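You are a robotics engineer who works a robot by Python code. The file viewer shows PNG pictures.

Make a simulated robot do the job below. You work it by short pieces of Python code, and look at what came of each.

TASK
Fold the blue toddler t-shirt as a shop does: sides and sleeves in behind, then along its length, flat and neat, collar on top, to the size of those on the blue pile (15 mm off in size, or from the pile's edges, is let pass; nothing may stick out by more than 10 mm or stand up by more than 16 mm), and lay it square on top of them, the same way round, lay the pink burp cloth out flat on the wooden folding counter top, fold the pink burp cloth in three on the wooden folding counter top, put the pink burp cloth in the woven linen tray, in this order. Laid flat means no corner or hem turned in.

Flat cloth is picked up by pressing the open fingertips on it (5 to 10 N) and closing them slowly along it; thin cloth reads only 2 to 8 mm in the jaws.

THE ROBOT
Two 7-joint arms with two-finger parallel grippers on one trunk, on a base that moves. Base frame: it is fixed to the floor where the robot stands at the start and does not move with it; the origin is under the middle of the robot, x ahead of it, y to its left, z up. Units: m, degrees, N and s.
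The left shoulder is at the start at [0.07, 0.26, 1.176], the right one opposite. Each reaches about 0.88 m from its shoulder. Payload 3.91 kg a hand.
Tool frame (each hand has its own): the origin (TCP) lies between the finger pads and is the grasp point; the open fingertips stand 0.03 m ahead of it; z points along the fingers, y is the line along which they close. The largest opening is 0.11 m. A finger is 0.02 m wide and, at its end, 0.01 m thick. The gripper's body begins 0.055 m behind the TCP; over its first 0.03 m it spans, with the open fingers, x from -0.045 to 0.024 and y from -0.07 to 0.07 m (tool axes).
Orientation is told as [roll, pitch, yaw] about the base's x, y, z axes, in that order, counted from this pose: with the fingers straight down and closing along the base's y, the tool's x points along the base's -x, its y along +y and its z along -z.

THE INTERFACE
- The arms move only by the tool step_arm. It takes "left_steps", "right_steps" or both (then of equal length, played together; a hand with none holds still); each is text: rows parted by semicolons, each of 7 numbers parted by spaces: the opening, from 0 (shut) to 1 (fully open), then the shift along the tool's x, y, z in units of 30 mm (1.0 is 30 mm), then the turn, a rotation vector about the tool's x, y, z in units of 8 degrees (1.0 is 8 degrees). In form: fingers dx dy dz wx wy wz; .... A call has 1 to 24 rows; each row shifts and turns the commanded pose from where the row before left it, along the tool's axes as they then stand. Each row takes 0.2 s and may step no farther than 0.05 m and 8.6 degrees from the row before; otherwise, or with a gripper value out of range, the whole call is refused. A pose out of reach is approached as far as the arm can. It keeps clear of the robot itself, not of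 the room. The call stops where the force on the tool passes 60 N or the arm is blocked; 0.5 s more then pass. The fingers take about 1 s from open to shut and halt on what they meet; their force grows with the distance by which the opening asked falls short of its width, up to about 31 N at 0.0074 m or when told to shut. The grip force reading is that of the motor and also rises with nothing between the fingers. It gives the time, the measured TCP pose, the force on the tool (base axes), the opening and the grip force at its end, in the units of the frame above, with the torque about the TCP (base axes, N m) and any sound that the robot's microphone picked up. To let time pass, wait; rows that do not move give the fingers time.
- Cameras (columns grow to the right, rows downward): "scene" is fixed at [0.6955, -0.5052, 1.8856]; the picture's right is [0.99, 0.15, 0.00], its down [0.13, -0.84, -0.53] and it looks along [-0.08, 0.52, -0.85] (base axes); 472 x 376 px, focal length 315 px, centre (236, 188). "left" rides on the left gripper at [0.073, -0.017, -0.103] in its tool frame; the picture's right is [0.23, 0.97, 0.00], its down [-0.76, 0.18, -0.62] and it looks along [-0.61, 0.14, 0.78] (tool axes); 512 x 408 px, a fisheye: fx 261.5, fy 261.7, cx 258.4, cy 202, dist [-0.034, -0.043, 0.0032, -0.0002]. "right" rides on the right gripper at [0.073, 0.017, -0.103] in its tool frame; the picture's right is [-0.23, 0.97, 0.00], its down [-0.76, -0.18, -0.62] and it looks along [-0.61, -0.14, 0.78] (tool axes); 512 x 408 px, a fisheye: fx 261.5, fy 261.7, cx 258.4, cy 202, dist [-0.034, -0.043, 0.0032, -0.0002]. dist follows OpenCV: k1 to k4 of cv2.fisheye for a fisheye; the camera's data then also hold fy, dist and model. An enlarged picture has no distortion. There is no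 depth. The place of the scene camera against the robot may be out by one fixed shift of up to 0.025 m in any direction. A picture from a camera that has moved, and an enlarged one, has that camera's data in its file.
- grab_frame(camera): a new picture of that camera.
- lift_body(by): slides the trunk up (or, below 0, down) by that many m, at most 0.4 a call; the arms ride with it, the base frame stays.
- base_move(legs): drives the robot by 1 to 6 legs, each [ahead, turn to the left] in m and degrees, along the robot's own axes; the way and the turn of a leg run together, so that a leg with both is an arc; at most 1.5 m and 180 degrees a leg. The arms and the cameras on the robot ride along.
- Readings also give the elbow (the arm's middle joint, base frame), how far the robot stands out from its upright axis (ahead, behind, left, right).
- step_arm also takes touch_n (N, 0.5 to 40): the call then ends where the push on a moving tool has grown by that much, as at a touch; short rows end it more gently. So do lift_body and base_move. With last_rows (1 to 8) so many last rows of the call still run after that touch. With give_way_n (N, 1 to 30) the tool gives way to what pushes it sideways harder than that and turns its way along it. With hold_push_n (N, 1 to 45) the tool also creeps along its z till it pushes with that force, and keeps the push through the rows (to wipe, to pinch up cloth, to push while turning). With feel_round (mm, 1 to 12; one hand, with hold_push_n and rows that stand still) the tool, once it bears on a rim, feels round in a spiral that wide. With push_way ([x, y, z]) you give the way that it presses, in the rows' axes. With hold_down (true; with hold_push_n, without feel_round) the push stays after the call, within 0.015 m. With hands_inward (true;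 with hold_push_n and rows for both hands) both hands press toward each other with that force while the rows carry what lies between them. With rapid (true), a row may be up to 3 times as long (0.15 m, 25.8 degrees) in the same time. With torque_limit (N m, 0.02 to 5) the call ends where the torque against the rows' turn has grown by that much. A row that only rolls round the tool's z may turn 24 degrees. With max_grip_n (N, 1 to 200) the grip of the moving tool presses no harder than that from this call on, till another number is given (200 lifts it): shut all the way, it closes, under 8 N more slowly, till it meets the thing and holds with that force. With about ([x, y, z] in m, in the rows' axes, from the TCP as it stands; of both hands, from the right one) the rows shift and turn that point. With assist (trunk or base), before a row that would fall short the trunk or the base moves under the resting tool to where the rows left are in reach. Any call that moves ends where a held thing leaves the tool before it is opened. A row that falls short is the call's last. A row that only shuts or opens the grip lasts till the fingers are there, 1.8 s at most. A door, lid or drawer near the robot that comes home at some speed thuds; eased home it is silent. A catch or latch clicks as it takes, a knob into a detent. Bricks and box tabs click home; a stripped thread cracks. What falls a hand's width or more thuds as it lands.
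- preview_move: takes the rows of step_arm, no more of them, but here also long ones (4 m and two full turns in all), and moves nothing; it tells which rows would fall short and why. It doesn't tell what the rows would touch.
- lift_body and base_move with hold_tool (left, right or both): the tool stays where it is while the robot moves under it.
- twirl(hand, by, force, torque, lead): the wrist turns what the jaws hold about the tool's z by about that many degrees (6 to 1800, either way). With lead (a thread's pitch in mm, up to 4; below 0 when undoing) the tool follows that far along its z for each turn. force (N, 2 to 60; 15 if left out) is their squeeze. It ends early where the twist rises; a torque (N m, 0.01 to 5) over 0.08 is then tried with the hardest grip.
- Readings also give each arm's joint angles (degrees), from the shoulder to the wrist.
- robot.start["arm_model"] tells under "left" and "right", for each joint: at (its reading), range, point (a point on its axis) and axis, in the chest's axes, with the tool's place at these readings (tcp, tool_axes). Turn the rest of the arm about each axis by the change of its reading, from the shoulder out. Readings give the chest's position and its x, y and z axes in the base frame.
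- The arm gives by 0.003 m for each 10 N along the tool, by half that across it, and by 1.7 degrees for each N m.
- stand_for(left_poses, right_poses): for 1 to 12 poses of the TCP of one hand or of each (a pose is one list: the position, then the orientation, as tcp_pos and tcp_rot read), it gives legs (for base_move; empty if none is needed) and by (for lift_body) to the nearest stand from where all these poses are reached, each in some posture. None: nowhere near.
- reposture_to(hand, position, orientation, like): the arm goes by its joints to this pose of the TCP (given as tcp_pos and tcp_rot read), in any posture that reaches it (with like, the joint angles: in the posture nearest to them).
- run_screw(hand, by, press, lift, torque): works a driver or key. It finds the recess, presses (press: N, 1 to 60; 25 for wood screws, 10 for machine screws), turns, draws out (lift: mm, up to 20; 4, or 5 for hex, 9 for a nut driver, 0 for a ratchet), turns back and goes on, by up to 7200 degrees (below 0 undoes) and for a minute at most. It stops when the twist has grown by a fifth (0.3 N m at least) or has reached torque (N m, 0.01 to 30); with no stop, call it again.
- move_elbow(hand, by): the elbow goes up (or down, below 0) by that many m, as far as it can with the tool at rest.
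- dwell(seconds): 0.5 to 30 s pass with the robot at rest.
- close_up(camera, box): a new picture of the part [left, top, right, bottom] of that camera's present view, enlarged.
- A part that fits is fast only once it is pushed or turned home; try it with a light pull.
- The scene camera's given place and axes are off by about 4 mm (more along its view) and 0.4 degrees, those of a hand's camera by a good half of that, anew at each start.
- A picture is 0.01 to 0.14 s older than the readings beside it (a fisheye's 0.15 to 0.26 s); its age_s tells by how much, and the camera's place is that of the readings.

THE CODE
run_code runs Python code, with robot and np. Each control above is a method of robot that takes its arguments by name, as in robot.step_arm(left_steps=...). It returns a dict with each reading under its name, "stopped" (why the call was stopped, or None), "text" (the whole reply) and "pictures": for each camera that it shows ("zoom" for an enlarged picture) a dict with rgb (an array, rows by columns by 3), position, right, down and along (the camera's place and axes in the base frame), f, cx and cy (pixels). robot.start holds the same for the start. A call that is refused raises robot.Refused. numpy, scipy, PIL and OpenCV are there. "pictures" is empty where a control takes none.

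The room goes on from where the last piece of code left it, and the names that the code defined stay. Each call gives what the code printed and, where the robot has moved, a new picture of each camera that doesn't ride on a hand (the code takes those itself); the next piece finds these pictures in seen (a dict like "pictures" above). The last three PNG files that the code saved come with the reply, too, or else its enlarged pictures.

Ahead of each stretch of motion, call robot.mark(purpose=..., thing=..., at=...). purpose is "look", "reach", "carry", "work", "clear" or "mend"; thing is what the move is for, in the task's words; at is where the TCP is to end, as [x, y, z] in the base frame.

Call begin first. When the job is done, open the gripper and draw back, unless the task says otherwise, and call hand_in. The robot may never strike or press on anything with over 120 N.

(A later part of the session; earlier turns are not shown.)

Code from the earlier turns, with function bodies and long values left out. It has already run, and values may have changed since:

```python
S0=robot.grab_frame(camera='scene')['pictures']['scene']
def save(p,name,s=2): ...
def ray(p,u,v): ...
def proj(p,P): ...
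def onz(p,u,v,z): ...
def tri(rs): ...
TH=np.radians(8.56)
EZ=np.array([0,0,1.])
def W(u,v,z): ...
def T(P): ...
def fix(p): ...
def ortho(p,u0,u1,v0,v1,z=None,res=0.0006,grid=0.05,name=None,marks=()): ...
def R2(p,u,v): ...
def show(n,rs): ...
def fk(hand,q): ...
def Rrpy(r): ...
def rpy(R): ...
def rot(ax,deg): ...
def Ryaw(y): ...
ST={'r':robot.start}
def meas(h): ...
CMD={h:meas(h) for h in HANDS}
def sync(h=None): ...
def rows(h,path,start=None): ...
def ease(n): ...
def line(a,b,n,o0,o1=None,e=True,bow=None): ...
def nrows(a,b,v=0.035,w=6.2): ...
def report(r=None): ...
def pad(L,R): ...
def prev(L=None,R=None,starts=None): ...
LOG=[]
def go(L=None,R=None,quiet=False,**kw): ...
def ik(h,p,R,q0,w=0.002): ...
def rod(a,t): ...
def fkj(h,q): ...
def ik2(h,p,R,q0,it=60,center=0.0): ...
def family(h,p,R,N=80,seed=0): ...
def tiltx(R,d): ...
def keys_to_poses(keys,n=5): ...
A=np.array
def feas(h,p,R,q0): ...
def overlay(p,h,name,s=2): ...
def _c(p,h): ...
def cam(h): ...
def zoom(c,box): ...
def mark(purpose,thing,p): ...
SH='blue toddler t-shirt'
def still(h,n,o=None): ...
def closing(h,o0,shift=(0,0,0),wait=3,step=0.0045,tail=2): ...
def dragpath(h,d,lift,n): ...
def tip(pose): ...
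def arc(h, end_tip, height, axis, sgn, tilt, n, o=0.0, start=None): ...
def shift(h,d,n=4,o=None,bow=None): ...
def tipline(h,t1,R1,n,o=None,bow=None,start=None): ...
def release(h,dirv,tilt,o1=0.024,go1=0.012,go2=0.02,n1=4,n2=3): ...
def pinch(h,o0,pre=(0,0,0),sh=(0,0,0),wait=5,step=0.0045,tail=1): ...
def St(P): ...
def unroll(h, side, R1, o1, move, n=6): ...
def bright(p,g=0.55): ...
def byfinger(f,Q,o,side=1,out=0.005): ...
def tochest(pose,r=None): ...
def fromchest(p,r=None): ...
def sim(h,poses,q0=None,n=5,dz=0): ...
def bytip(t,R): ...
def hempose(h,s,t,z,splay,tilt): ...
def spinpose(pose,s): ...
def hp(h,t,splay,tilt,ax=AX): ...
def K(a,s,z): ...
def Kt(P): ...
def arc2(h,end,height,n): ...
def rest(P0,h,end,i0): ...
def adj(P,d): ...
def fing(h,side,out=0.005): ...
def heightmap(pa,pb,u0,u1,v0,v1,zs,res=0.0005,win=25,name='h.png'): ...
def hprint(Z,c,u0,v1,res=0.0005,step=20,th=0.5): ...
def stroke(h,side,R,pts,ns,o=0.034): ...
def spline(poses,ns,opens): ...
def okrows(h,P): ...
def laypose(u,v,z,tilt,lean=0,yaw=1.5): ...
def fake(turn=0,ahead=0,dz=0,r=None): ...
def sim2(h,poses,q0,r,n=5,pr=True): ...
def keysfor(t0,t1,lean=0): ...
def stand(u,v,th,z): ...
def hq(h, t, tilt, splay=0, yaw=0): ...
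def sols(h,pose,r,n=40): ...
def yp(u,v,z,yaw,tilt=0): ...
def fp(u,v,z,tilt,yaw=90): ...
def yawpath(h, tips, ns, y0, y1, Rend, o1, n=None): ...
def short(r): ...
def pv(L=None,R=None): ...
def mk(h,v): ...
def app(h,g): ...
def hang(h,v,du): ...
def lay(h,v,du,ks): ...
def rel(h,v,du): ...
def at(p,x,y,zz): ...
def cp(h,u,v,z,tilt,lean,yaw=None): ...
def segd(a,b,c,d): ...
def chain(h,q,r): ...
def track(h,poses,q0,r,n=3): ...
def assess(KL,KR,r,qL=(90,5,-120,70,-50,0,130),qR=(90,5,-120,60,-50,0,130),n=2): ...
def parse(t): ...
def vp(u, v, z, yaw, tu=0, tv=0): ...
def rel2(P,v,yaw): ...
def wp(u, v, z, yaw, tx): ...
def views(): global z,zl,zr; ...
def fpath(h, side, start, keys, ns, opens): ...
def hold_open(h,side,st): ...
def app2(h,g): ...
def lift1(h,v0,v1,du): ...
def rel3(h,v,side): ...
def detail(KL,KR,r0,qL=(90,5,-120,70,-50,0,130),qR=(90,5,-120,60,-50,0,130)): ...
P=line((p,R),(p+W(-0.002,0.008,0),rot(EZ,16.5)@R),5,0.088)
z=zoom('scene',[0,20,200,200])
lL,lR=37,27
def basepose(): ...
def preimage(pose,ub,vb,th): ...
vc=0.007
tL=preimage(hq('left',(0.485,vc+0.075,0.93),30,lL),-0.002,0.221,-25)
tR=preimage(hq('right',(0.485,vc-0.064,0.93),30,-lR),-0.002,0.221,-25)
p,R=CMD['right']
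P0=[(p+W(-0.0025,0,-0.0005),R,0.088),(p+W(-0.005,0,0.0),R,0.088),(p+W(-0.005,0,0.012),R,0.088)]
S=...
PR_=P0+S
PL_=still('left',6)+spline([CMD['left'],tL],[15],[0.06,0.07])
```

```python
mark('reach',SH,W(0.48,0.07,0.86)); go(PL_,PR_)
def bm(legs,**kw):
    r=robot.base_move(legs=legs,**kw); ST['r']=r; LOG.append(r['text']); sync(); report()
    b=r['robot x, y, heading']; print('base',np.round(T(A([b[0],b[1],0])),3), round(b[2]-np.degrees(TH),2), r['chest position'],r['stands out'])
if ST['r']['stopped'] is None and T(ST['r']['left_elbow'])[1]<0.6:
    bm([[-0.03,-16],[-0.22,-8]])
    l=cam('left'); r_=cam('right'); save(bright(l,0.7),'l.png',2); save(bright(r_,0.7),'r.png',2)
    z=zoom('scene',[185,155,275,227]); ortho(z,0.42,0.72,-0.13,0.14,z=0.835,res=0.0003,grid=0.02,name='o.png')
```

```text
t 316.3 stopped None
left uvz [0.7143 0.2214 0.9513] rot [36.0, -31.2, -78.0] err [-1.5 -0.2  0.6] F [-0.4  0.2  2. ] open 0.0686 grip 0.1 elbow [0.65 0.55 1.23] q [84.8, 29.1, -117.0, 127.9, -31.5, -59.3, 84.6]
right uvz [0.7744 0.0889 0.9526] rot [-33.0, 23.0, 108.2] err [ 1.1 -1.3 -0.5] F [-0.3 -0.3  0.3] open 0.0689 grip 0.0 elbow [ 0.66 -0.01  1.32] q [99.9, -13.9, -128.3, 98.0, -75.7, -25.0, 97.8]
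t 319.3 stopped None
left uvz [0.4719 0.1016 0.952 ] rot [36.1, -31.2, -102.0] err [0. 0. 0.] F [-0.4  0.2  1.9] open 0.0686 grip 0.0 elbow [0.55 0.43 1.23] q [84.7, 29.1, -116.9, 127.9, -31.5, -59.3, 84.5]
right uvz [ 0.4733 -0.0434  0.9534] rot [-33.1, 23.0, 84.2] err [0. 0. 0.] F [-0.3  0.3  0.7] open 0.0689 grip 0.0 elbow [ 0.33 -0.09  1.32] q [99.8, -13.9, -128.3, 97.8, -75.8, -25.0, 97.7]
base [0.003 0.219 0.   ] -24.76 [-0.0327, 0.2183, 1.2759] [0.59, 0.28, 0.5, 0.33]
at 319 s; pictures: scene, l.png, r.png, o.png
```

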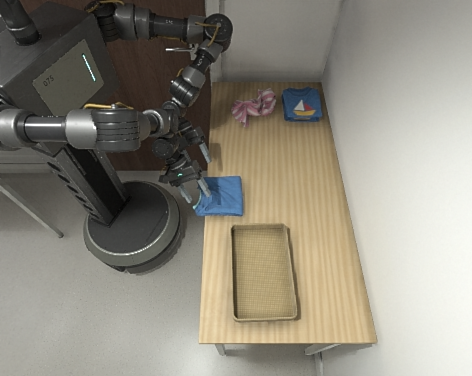

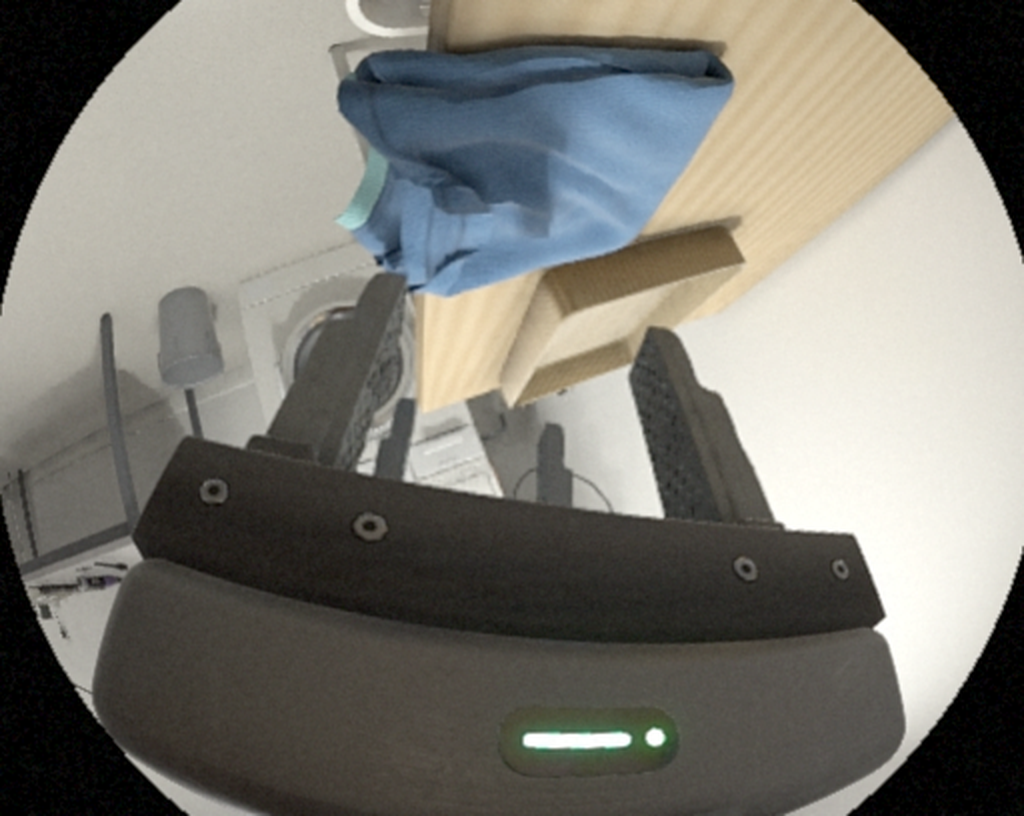

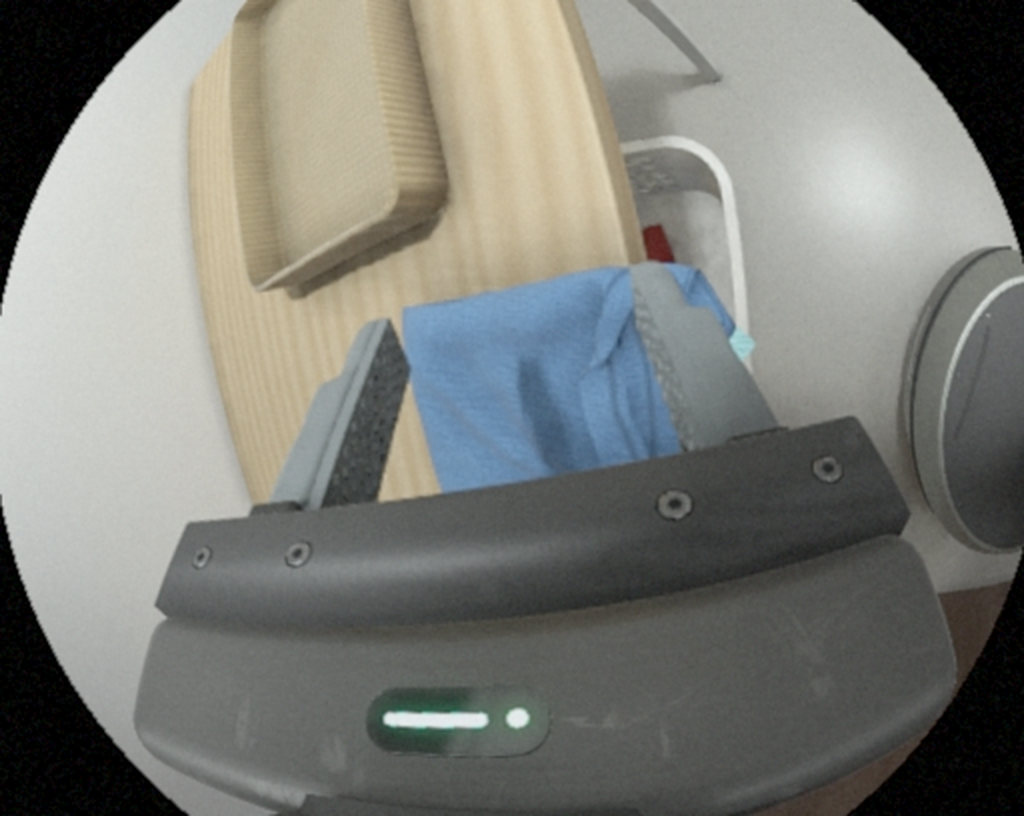

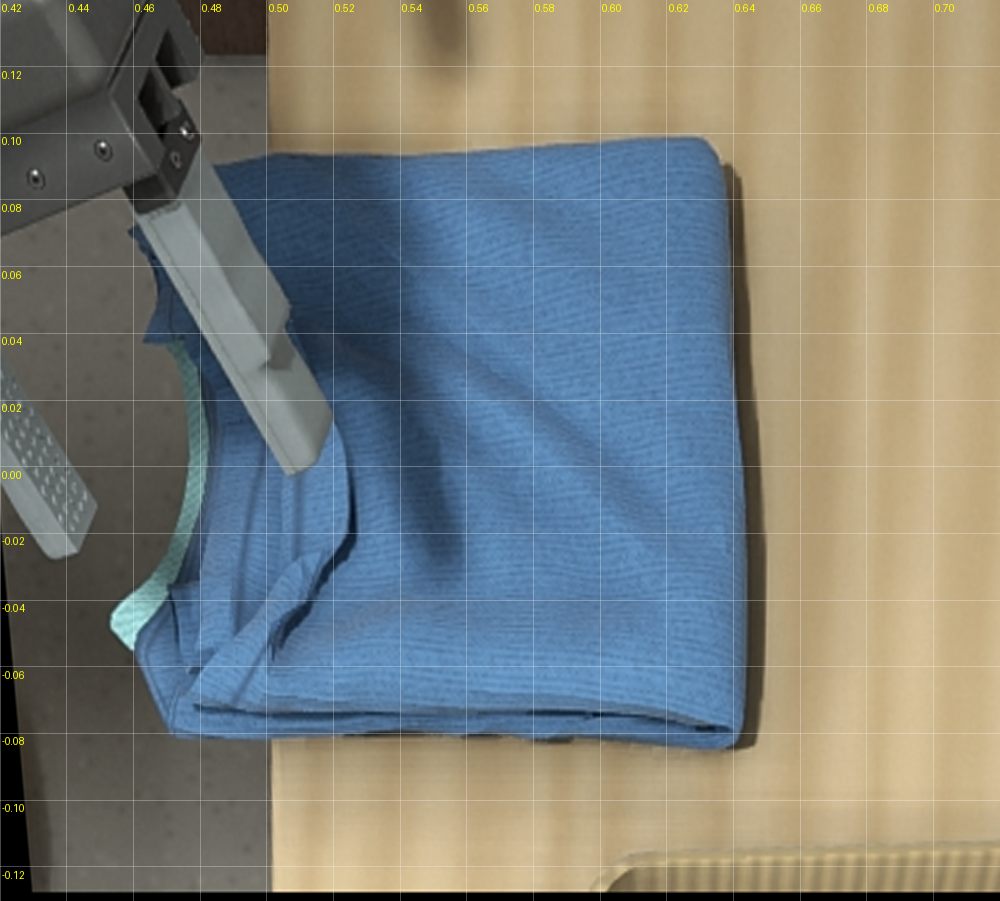

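```python
s=cam('scene'); save(s,'s.png',2)
l=cam('left'); r_=cam('right'); save(np.hstack([bright(l,0.7),bright(r_,0.7)]),'lr.png',1.6)
z=zoom('scene',[185,155,275,227]); ortho(z,0.40,0.70,-0.15,0.15,z=0.83,res=0.0004,grid=0.02,name='o.png')
```

```text
at 319 s; pictures: s.png, lr.png, o.png
```

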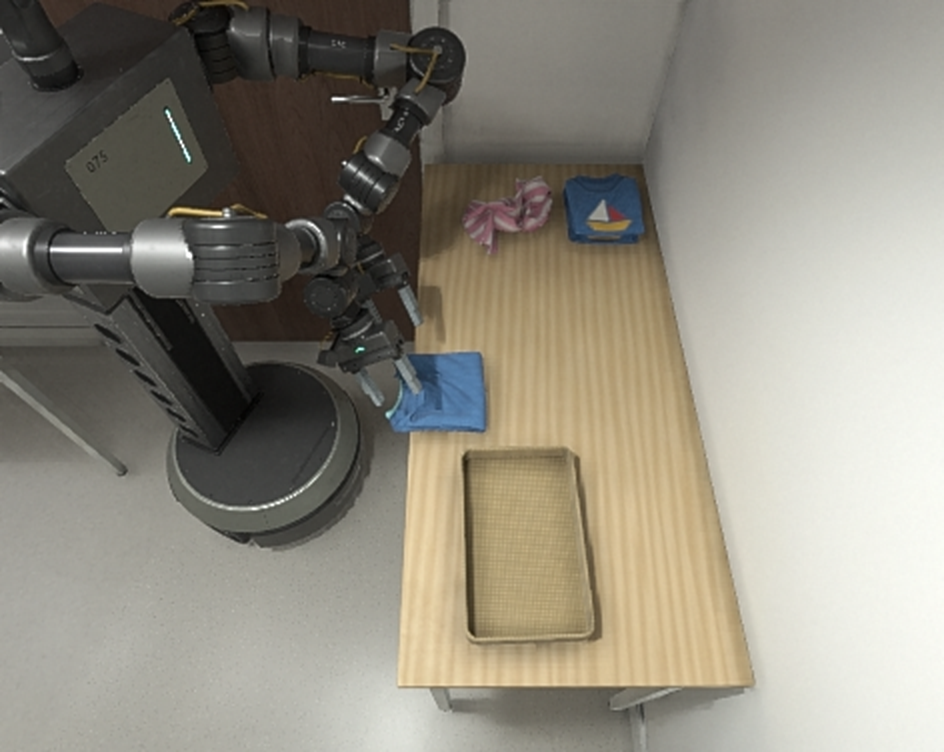

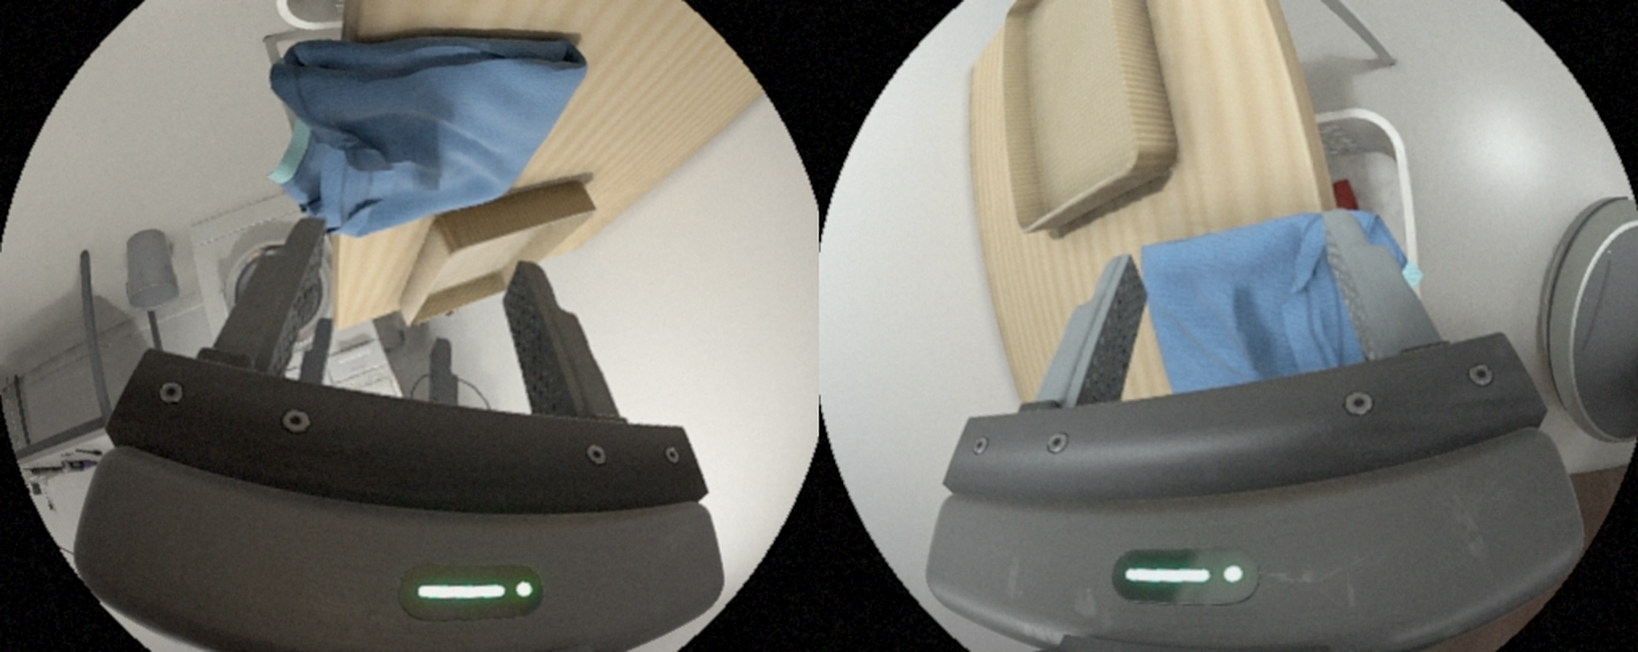

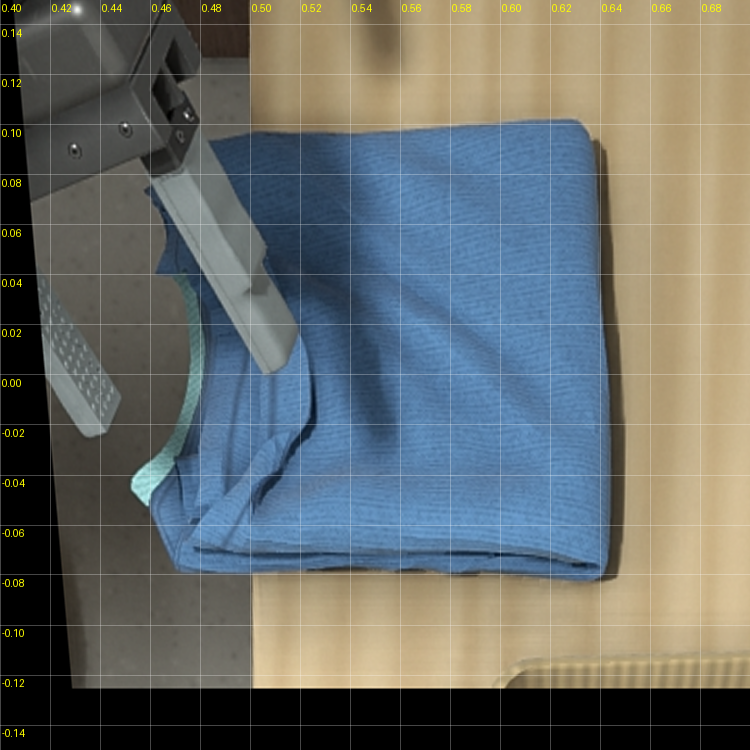

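```python
print(lL,lR,vc)
gL=(0.494,0.071,0.830); gR=(0.496,-0.058,0.831)
KL=[CMD['left'],hq('left',(gL[0]-0.026,gL[1]+0.006,gL[2]+0.05),42,lL),hq('left',(gL[0]-0.024,gL[1]+0.004,gL[2]+0.016),45,lL),hq('left',gL,45,lL)]
KR=[CMD['right'],hq('right',(gR[0]-0.028,gR[1]-0.004,gR[2]+0.05),42,-lR),hq('right',(gR[0]-0.026,gR[1]-0.003,gR[2]+0.016),45,-lR),hq('right',gR,45,-lR)]
print(np.round(T(tip(CMD['left'])),3),np.round(T(tip(CMD['right'])),3), np.round(T(CMD['right'][1][:,2]),2),np.round(T(KR[-1][1][:,2]),2),np.round(T(CMD['left'][1][:,2]),2),np.round(T(KL[-1][1][:,2]),2))
PL=spline(KL,[4,3,3],[0.07,0.085,0.085,0.075]); PR=spline(KR,[4,3,3],[0.07,0.085,0.085,0.075])
print(okrows('left',PL),okrows('right',PR),pv(PL,PR))
zl=zoom('left',[130,0,400,200]); save(bright(zl,0.7),'zl.png',2)
zr=zoom('right',[180,80,420,270]); save(bright(zr,0.8),'zr.png',2)
```

```text
37 27 0.007
[0.484 0.084 0.931] [ 0.487 -0.057  0.93 ] [ 0.45 -0.45 -0.77] [ 0.63 -0.45 -0.63] [ 0.4  -0.6  -0.69] [ 0.56 -0.6  -0.56]
(np.float64(0.0174), np.float64(2.94)) (np.float64(0.0173), np.float64(2.96)) OK
at 319 s; pictures: scene, zl.png, zr.png
```

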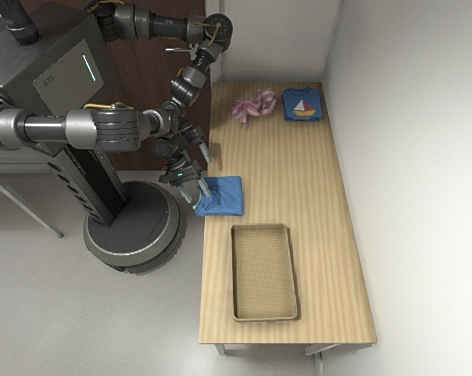

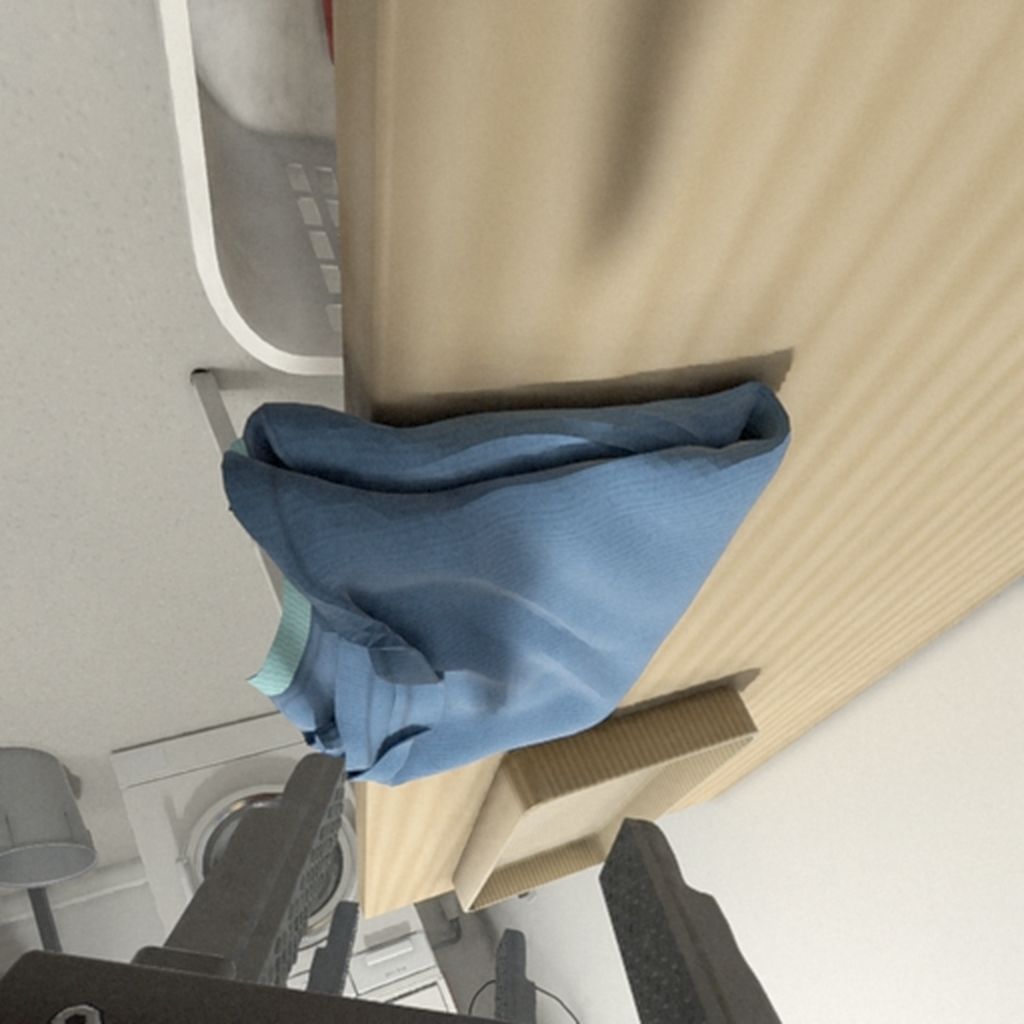

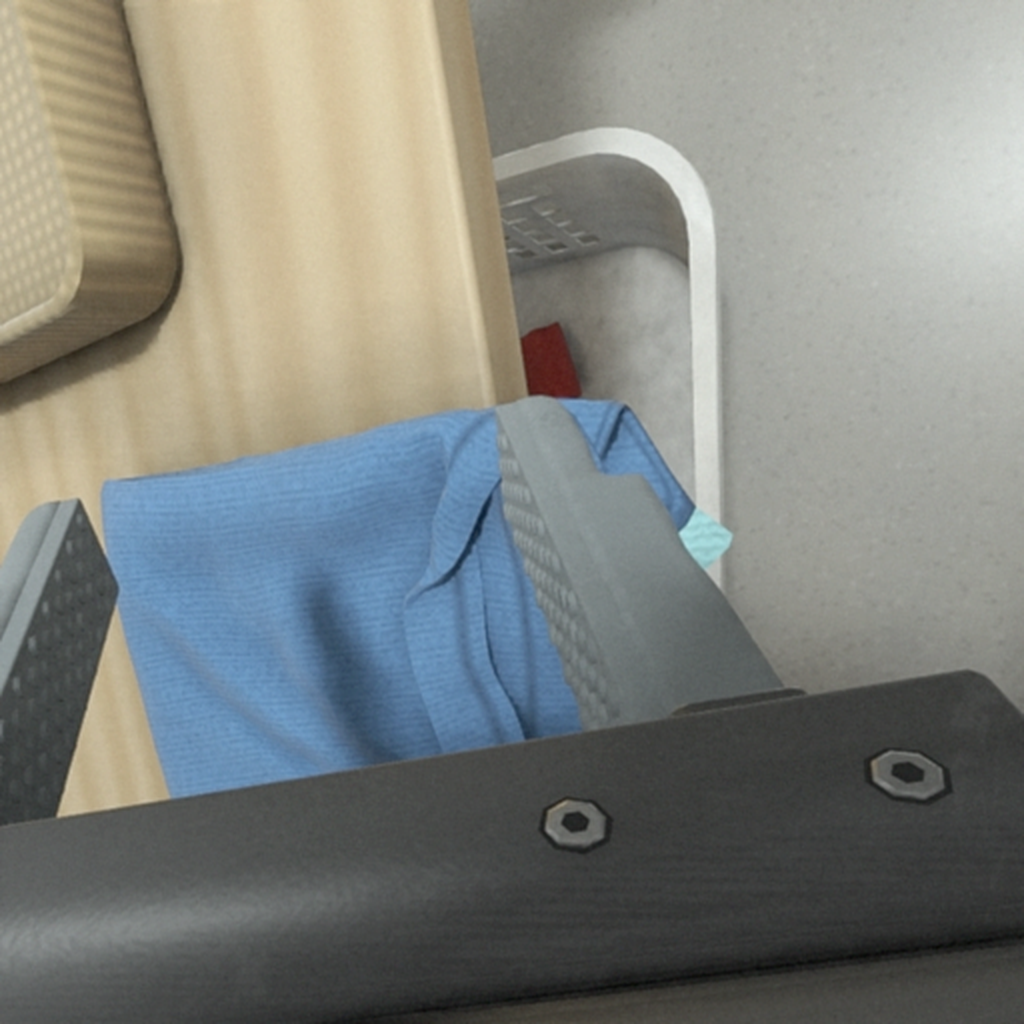

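```python
gL=(0.494,0.070,0.830); gR=(0.496,-0.063,0.831)
KL=[CMD['left'],hq('left',(gL[0]-0.026,gL[1]+0.006,gL[2]+0.05),42,lL),hq('left',(gL[0]-0.024,gL[1]+0.004,gL[2]+0.016),45,lL),hq('left',gL,45,lL)]
KR=[CMD['right'],hq('right',(gR[0]-0.028,gR[1]+0.002,gR[2]+0.05),42,-lR),hq('right',(gR[0]-0.026,gR[1]+0.002,gR[2]+0.016),45,-lR),hq('right',gR,45,-lR)]
PL=spline(KL,[4,3,3],[0.07,0.085,0.085,0.075]); PR=spline(KR,[4,3,3],[0.07,0.085,0.085,0.075])
print(pv(PL,PR))
mark('reach',SH,KL[-1][0]); go(PL,PR)
zl=zoom('left',[130,60,430,300]); save(bright(zl,0.65),'zl.png',2)
zr=zoom('right',[120,60,420,300]); save(bright(zr,0.8),'zr.png',2)
z=zoom('scene',[185,155,275,227]); ortho(z,0.40,0.70,-0.15,0.15,z=0.83,res=0.0004,grid=0.02,name='o.png')
```

```text
OK
t 322.0 stopped None
left uvz [0.4785 0.0873 0.8462] rot [51.4, -25.2, -109.6] err [ 1.5 -0.7 -0.7] F [0.1 0.2 2.1] open 0.0753 grip 0.0 elbow [0.5  0.44 1.08] q [57.7, 26.4, -123.8, 110.4, 45.2, -62.0, 2.7]
right uvz [ 0.4783 -0.0493  0.849 ] rot [-48.0, 18.9, 78.7] err [ 1.2  0.  -0.9] F [-0.4  0.2  0.3] open 0.0755 grip 0.1 elbow [ 0.32 -0.09  1.2 ] q [80.4, -13.7, -134.1, 86.4, -76.4, -51.9, 103.1]
at 322 s; pictures: scene, zl.png, zr.png, o.png
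```

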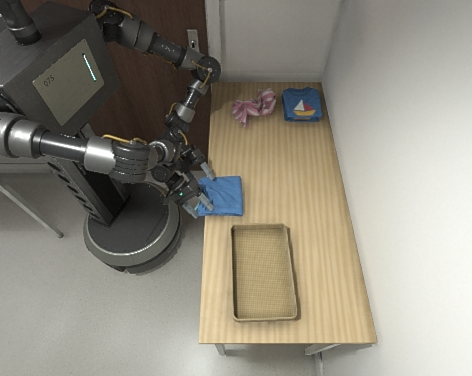

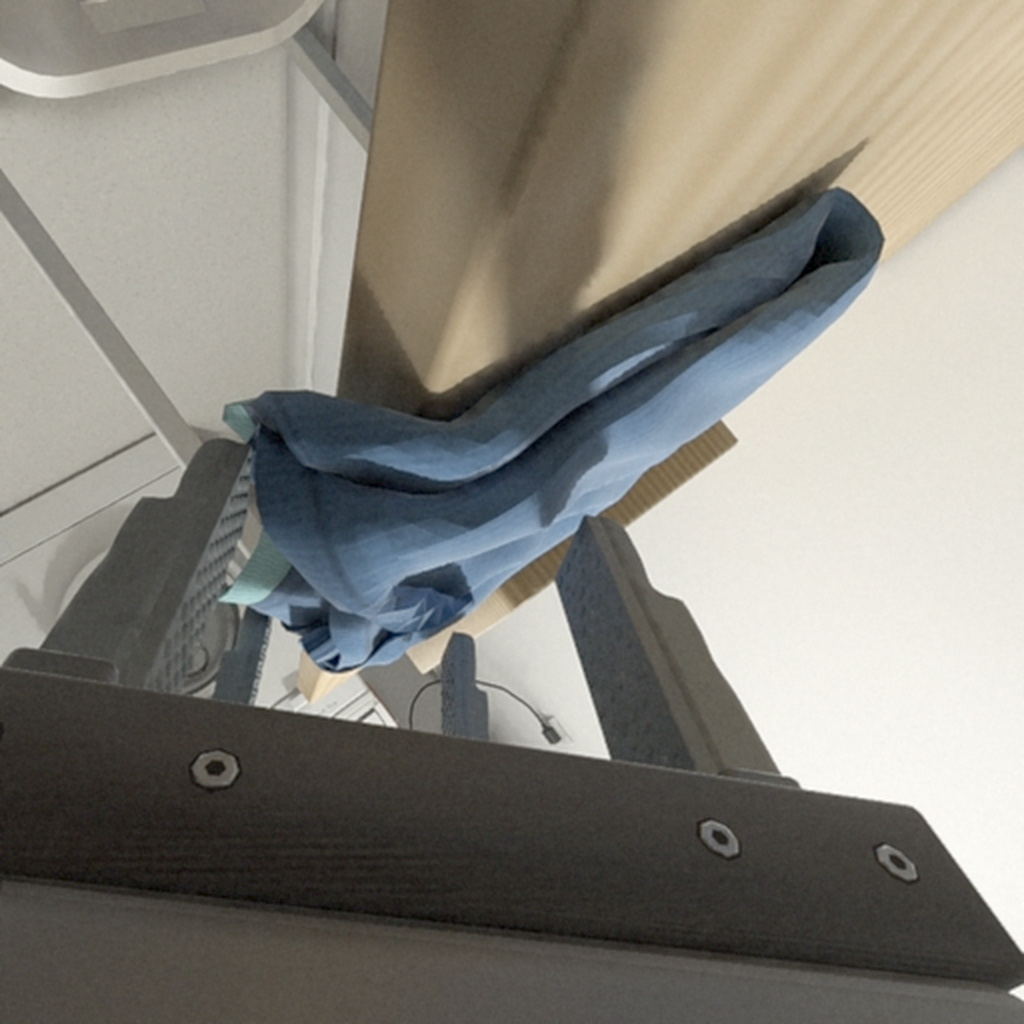

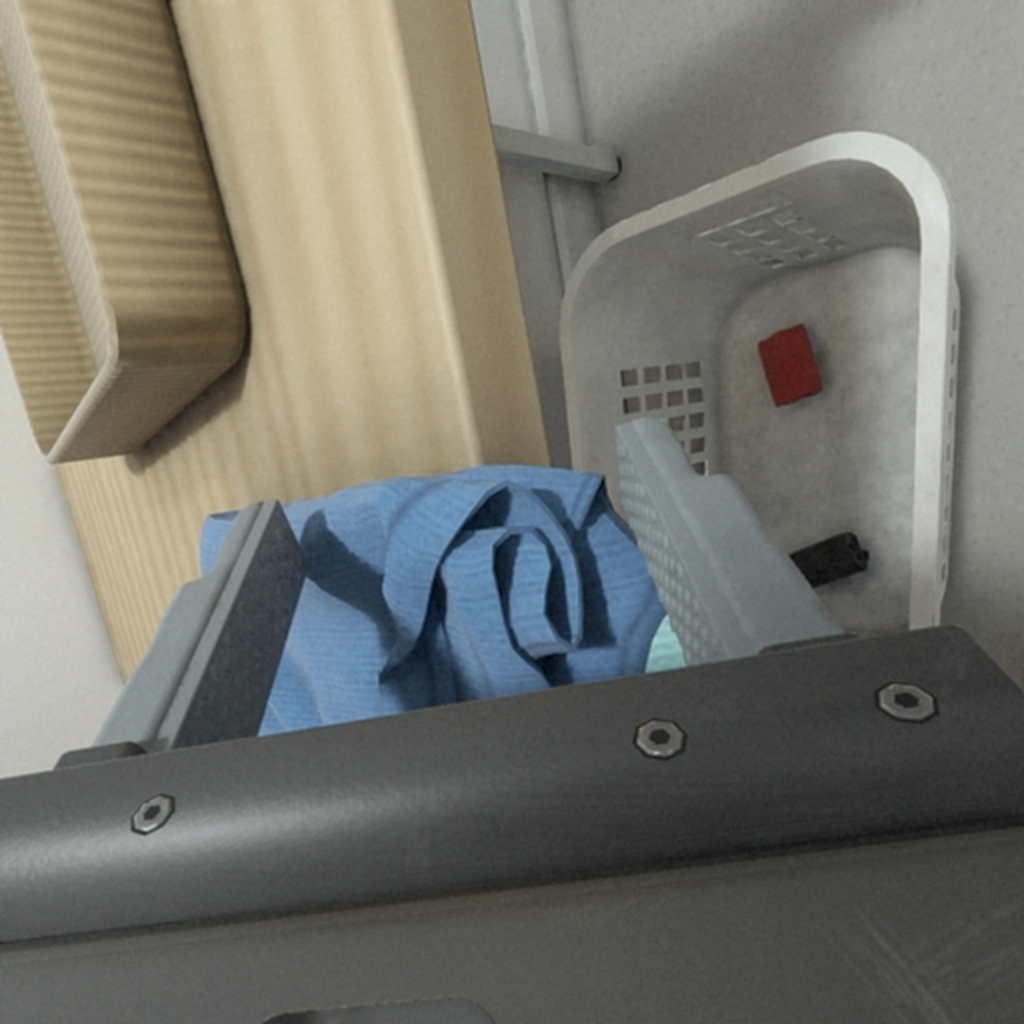

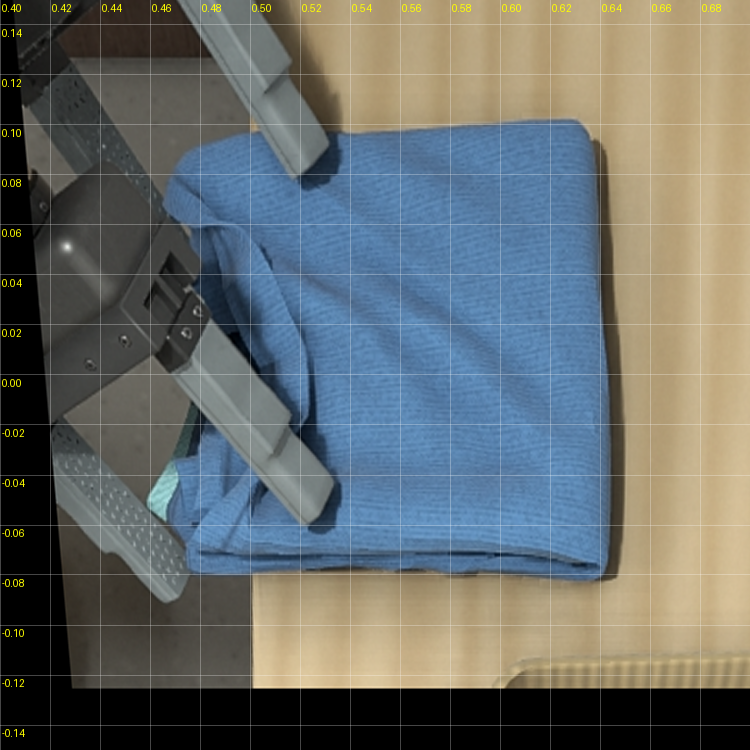

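```python
def atv(p,x,y,vv):
    o,d=R2(p,x,y); o=T(o); d=T(d); return np.round(o+d*(vv-o[1])/d[1],4)
print('cam',np.round(T(A(zl['position'])),3), zl['rgb'].shape)
for nm,(x,y) in dict(mint=(226,410),sh=(262,395),hemc=(255,430),hem2=(262,500),bend=(460,425),bendtop=(500,490),ftip1=(248,440),ftip2=(228,600),utip=(590,517),nose=(884,240)).items():
    print(nm,[tuple(atv(zl,x,y,v)) for v in (0.06,0.075,0.09)])
p,R=meas('left')
for sgn in(1,-1):
    for sx in (1,-1):
        f=p+0.03*R[:,2]+sgn*0.0377*R[:,1]+sx*0.01*R[:,0]; print(sgn,sx,np.round(T(f),4),np.round(proj(zl,f)*2))
zl2=zoom('left',[150,110,270,230]); save(bright(zl2,0.6),'zl2.png',2)
zs=zoom('scene',[185,165,225,205]); save(bright(zs,0.7),'zs.png',2)
```

```text
cam [0.439 0.208 0.858] (512, 512, 3)
mint [(np.float64(0.4764), np.float64(0.06), np.float64(0.7792)), (np.float64(0.4726), np.float64(0.075), np.float64(0.7871)), (np.float64(0.4688), np.float64(0.09), np.float64(0.7951))]
sh [(np.float64(0.4862), np.float64(0.06), np.float64(0.7801)), (np.float64(0.4815), np.float64(0.075), np.float64(0.788)), (np.float64(0.4767), np.float64(0.09), np.float64(0.7959))]
hemc [(np.float64(0.4794), np.float64(0.06), np.float64(0.7873)), (np.float64(0.4753), np.float64(0.075), np.float64(0.7944)), (np.float64(0.4712), np.float64(0.09), np.float64(0.8016))]
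hem2 [(np.float64(0.4704), np.float64(0.06), np.float64(0.8036)), (np.float64(0.4672), np.float64(0.075), np.float64(0.8091)), (np.float64(0.464), np.float64(0.09), np.float64(0.8146))]
bend [(np.float64(0.5256), np.float64(0.06), np.float64(0.8135)), (np.float64(0.5168), np.float64(0.075), np.float64(0.818)), (np.float64(0.5081), np.float64(0.09), np.float64(0.8225))]
bendtop [(np.float64(0.5233), np.float64(0.06), np.float64(0.834)), (np.float64(0.5147), np.float64(0.075), np.float64(0.8364)), (np.float64(0.5062), np.float64(0.09), np.float64(0.8388))]
ftip1 [(np.float64(0.4764), np.float64(0.06), np.float64(0.7887)), (np.float64(0.4726), np.float64(0.075), np.float64(0.7957)), (np.float64(0.4688), np.float64(0.09), np.float64(0.8027))]
ftip2 [(np.float64(0.45), np.float64(0.06), np.float64(0.82)), (np.float64(0.4489), np.float64(0.075), np.float64(0.8238)), (np.float64(0.4478), np.float64(0.09), np.float64(0.8276))]
utip [(np.float64(0.5397), np.float64(0.06), np.float64(0.8535)), (np.float64(0.5295), np.float64(0.075), np.float64(0.8539)), (np.float64(0.5193), np.float64(0.09), np.float64(0.8544))]
nose [(np.float64(0.6963), np.float64(0.06), np.float64(0.836)), (np.float64(0.6702), np.float64(0.075), np.float64(0.8382)), (np.float64(0.6441), np.float64(0.09), np.float64(0.8404))]
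1 1 [0.5264 0.0772 0.8517] [579. 513.]
1 -1 [0.5178 0.0612 0.8602] [548. 580.]
-1 1 [0.4731 0.0773 0.7983] [256. 444.]
-1 -1 [0.4645 0.0613 0.8069] [249. 521.]
at 322 s; pictures: zl2.png, zs.png
```

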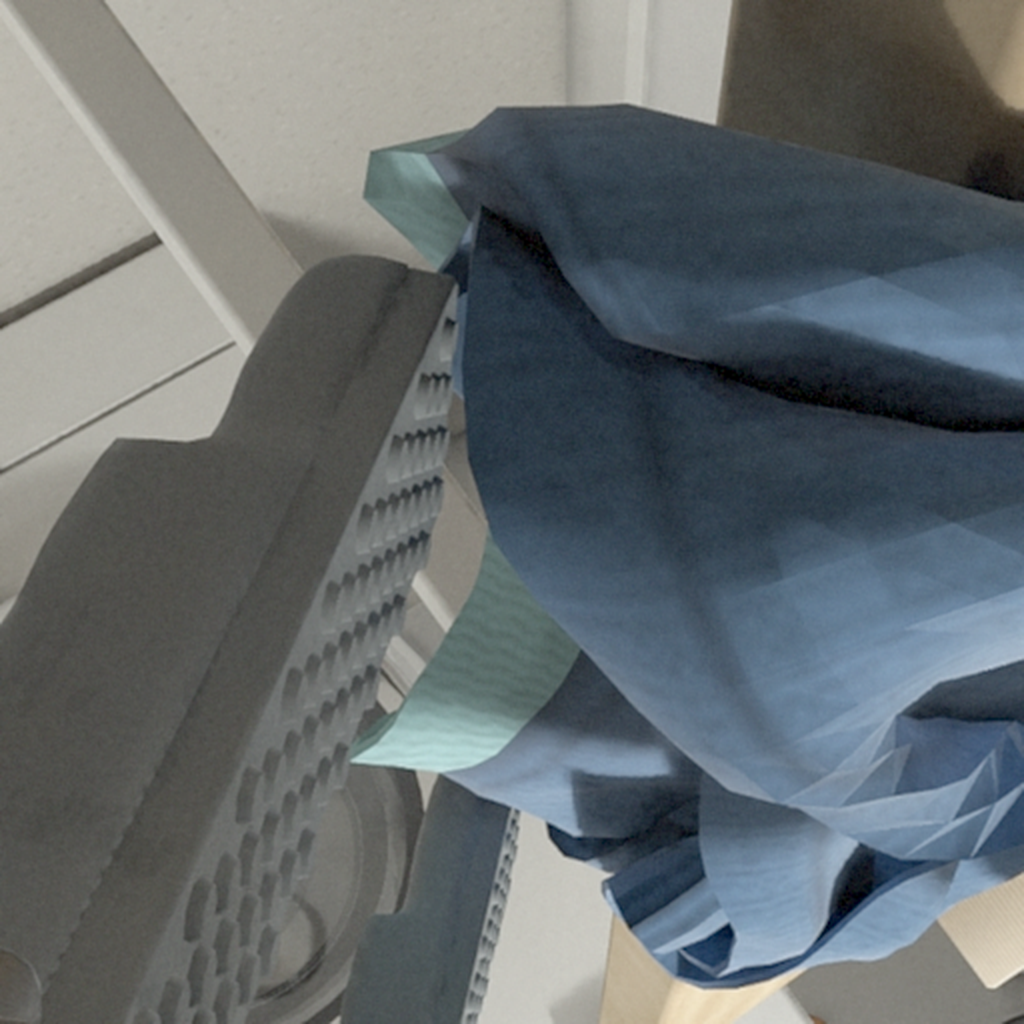

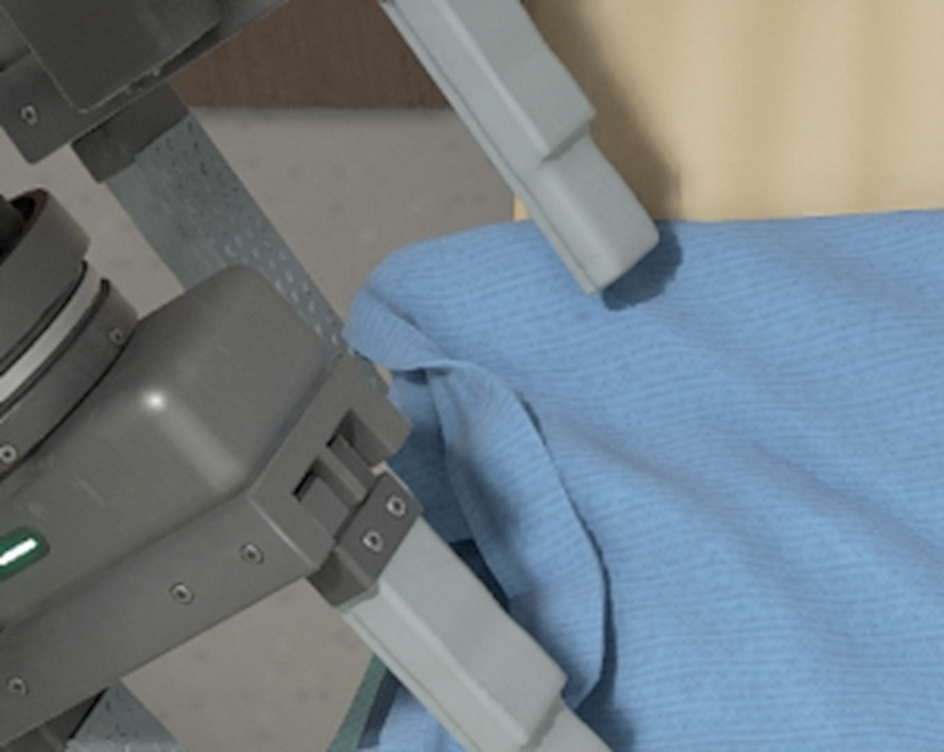

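```python
def lowpad(h,u,v,z,o,tilt,lean):
    # pose with the tip of the lower pad at u,v,z
    p,R=hq(h,(u,v,z),tilt,lean); n=R[:,1]*np.sign(R[2,1]); return (p+n*o/2,R)
def boxd(P):  # distance of uvz points to the counter slab
    P=np.atleast_2d(P); du=np.maximum(0.5-P[:,0],0); dz=np.maximum(np.maximum(P[:,2]-0.821,0.78-P[:,2]),0); return np.hypot(du,dz)
def clr(h,path):
    out=[]
    for p,R,o in path:
        body=A([T(p+R@A([x,y,-0.055])) for x in(-0.045,0.024) for y in np.linspace(-0.07,0.07,15)])
        c=T(p+R@A([0.073,-0.017 if h=='left' else 0.017,-0.103]))
        n=np.sign(R[2,1])
        lo=A([T(p+R@A([x,-n*(o/2+y),0.03])) for x in(-0.01,0.01) for y in(0,0.01)])
        up=A([T(p+R@A([x,n*(o/2+y),0.03])) for x in(-0.01,0.01) for y in(0,0.01)])
        out.append([boxd(body).min(),boxd(c)[0],boxd(lo).min(),up[:,2].min()])
    return np.round(out,4)
KL=[CMD['left'],lowpad('left',0.456,0.070,0.779,0.095,45,lL),lowpad('left',0.461,0.070,0.766,0.095,45,lL),lowpad('left',0.474,0.070,0.766,0.095,45,lL),lowpad('left',0.477,0.070,0.780,0.098,45,lL)]
KR=[CMD['right'],lowpad('right',0.464,-0.063,0.790,0.095,45,-lR),lowpad('right',0.477,-0.063,0.781,0.098,45,-lR)]
PL=line(KL[0],KL[1],2,0.075,0.095)+line(KL[1],KL[2],3,0.095)+line(KL[2],KL[3],4,0.095)+line(KL[3],KL[4],2,0.095,0.098)
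PR=spline(KR,[5,6],[0.075,0.095,0.098])
print(clr('left',PL)); print(clr('right',PR)); print(pv(PL,PR))
```

```text
[[0.0596 0.0719 0.034  0.8471]
 [0.055  0.0705 0.0401 0.8419]
 [0.0515 0.068  0.0394 0.8382]
 [0.0458 0.0645 0.039  0.8326]
 [0.0421 0.0624 0.0392 0.8289]
 [0.0405 0.06   0.0371 0.8289]
 [0.0378 0.056  0.0336 0.8289]
 [0.0347 0.052  0.0303 0.8289]
 [0.0329 0.0496 0.0284 0.8289]
 [0.0369 0.0499 0.0232 0.837 ]
 [0.0409 0.0513 0.0192 0.845 ]]
[[0.0645 0.1613 0.0291 0.8553]
 [0.0633 0.1602 0.0307 0.8557]
 [0.0619 0.1589 0.0319 0.8555]
 [0.0603 0.1575 0.0327 0.8549]
 [0.0588 0.1561 0.0328 0.854 ]
 [0.0569 0.1542 0.0318 0.8528]
 [0.054  0.1513 0.0296 0.8515]
 [0.0508 0.1479 0.0268 0.8501]
 [0.0477 0.1447 0.0239 0.8489]
 [0.0451 0.1419 0.0214 0.8478]
 [0.0435 0.1402 0.0199 0.8471]]
OK
at 322 s; pictures: scene
```

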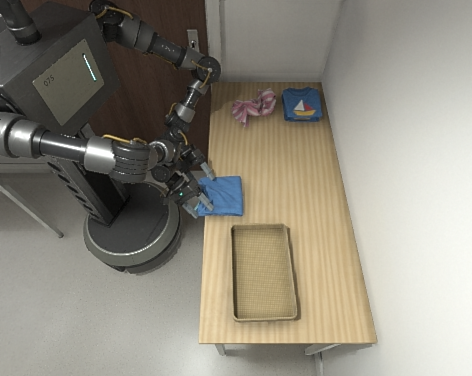

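```python
mark('reach',SH,KL[-1][0]); go(PL,PR)
zl=zoom('left',[110,60,410,300]); save(bright(zl,0.6),'zl.png',2)
zr=zoom('right',[120,60,420,300]); save(bright(zr,0.8),'zr.png',2)
z=zoom('scene',[185,155,275,227]); ortho(z,0.40,0.70,-0.15,0.15,z=0.83,res=0.0004,grid=0.02,name='o.png')
```

```text
t 324.9 stopped None
left uvz [0.4961 0.0881 0.8308] rot [51.4, -25.3, -109.5] err [ 1.4  0.1 -0.8] F [-0.1  0.3  2. ] open 0.0983 grip 0.0 elbow [0.5  0.45 1.07] q [57.0, 27.8, -121.2, 106.7, 37.9, -58.2, 8.2]
right uvz [ 0.494  -0.0498  0.8334] rot [-48.1, 18.9, 78.7] err [ 1.2 -0.4 -1.1] F [-0.4  0.3  0.6] open 0.0988 grip 0.0 elbow [ 0.31 -0.11  1.17] q [75.7, -9.9, -127.4, 80.4, -73.1, -57.0, 90.4]
at 325 s; pictures: scene, zl.png, zr.png, o.png
```

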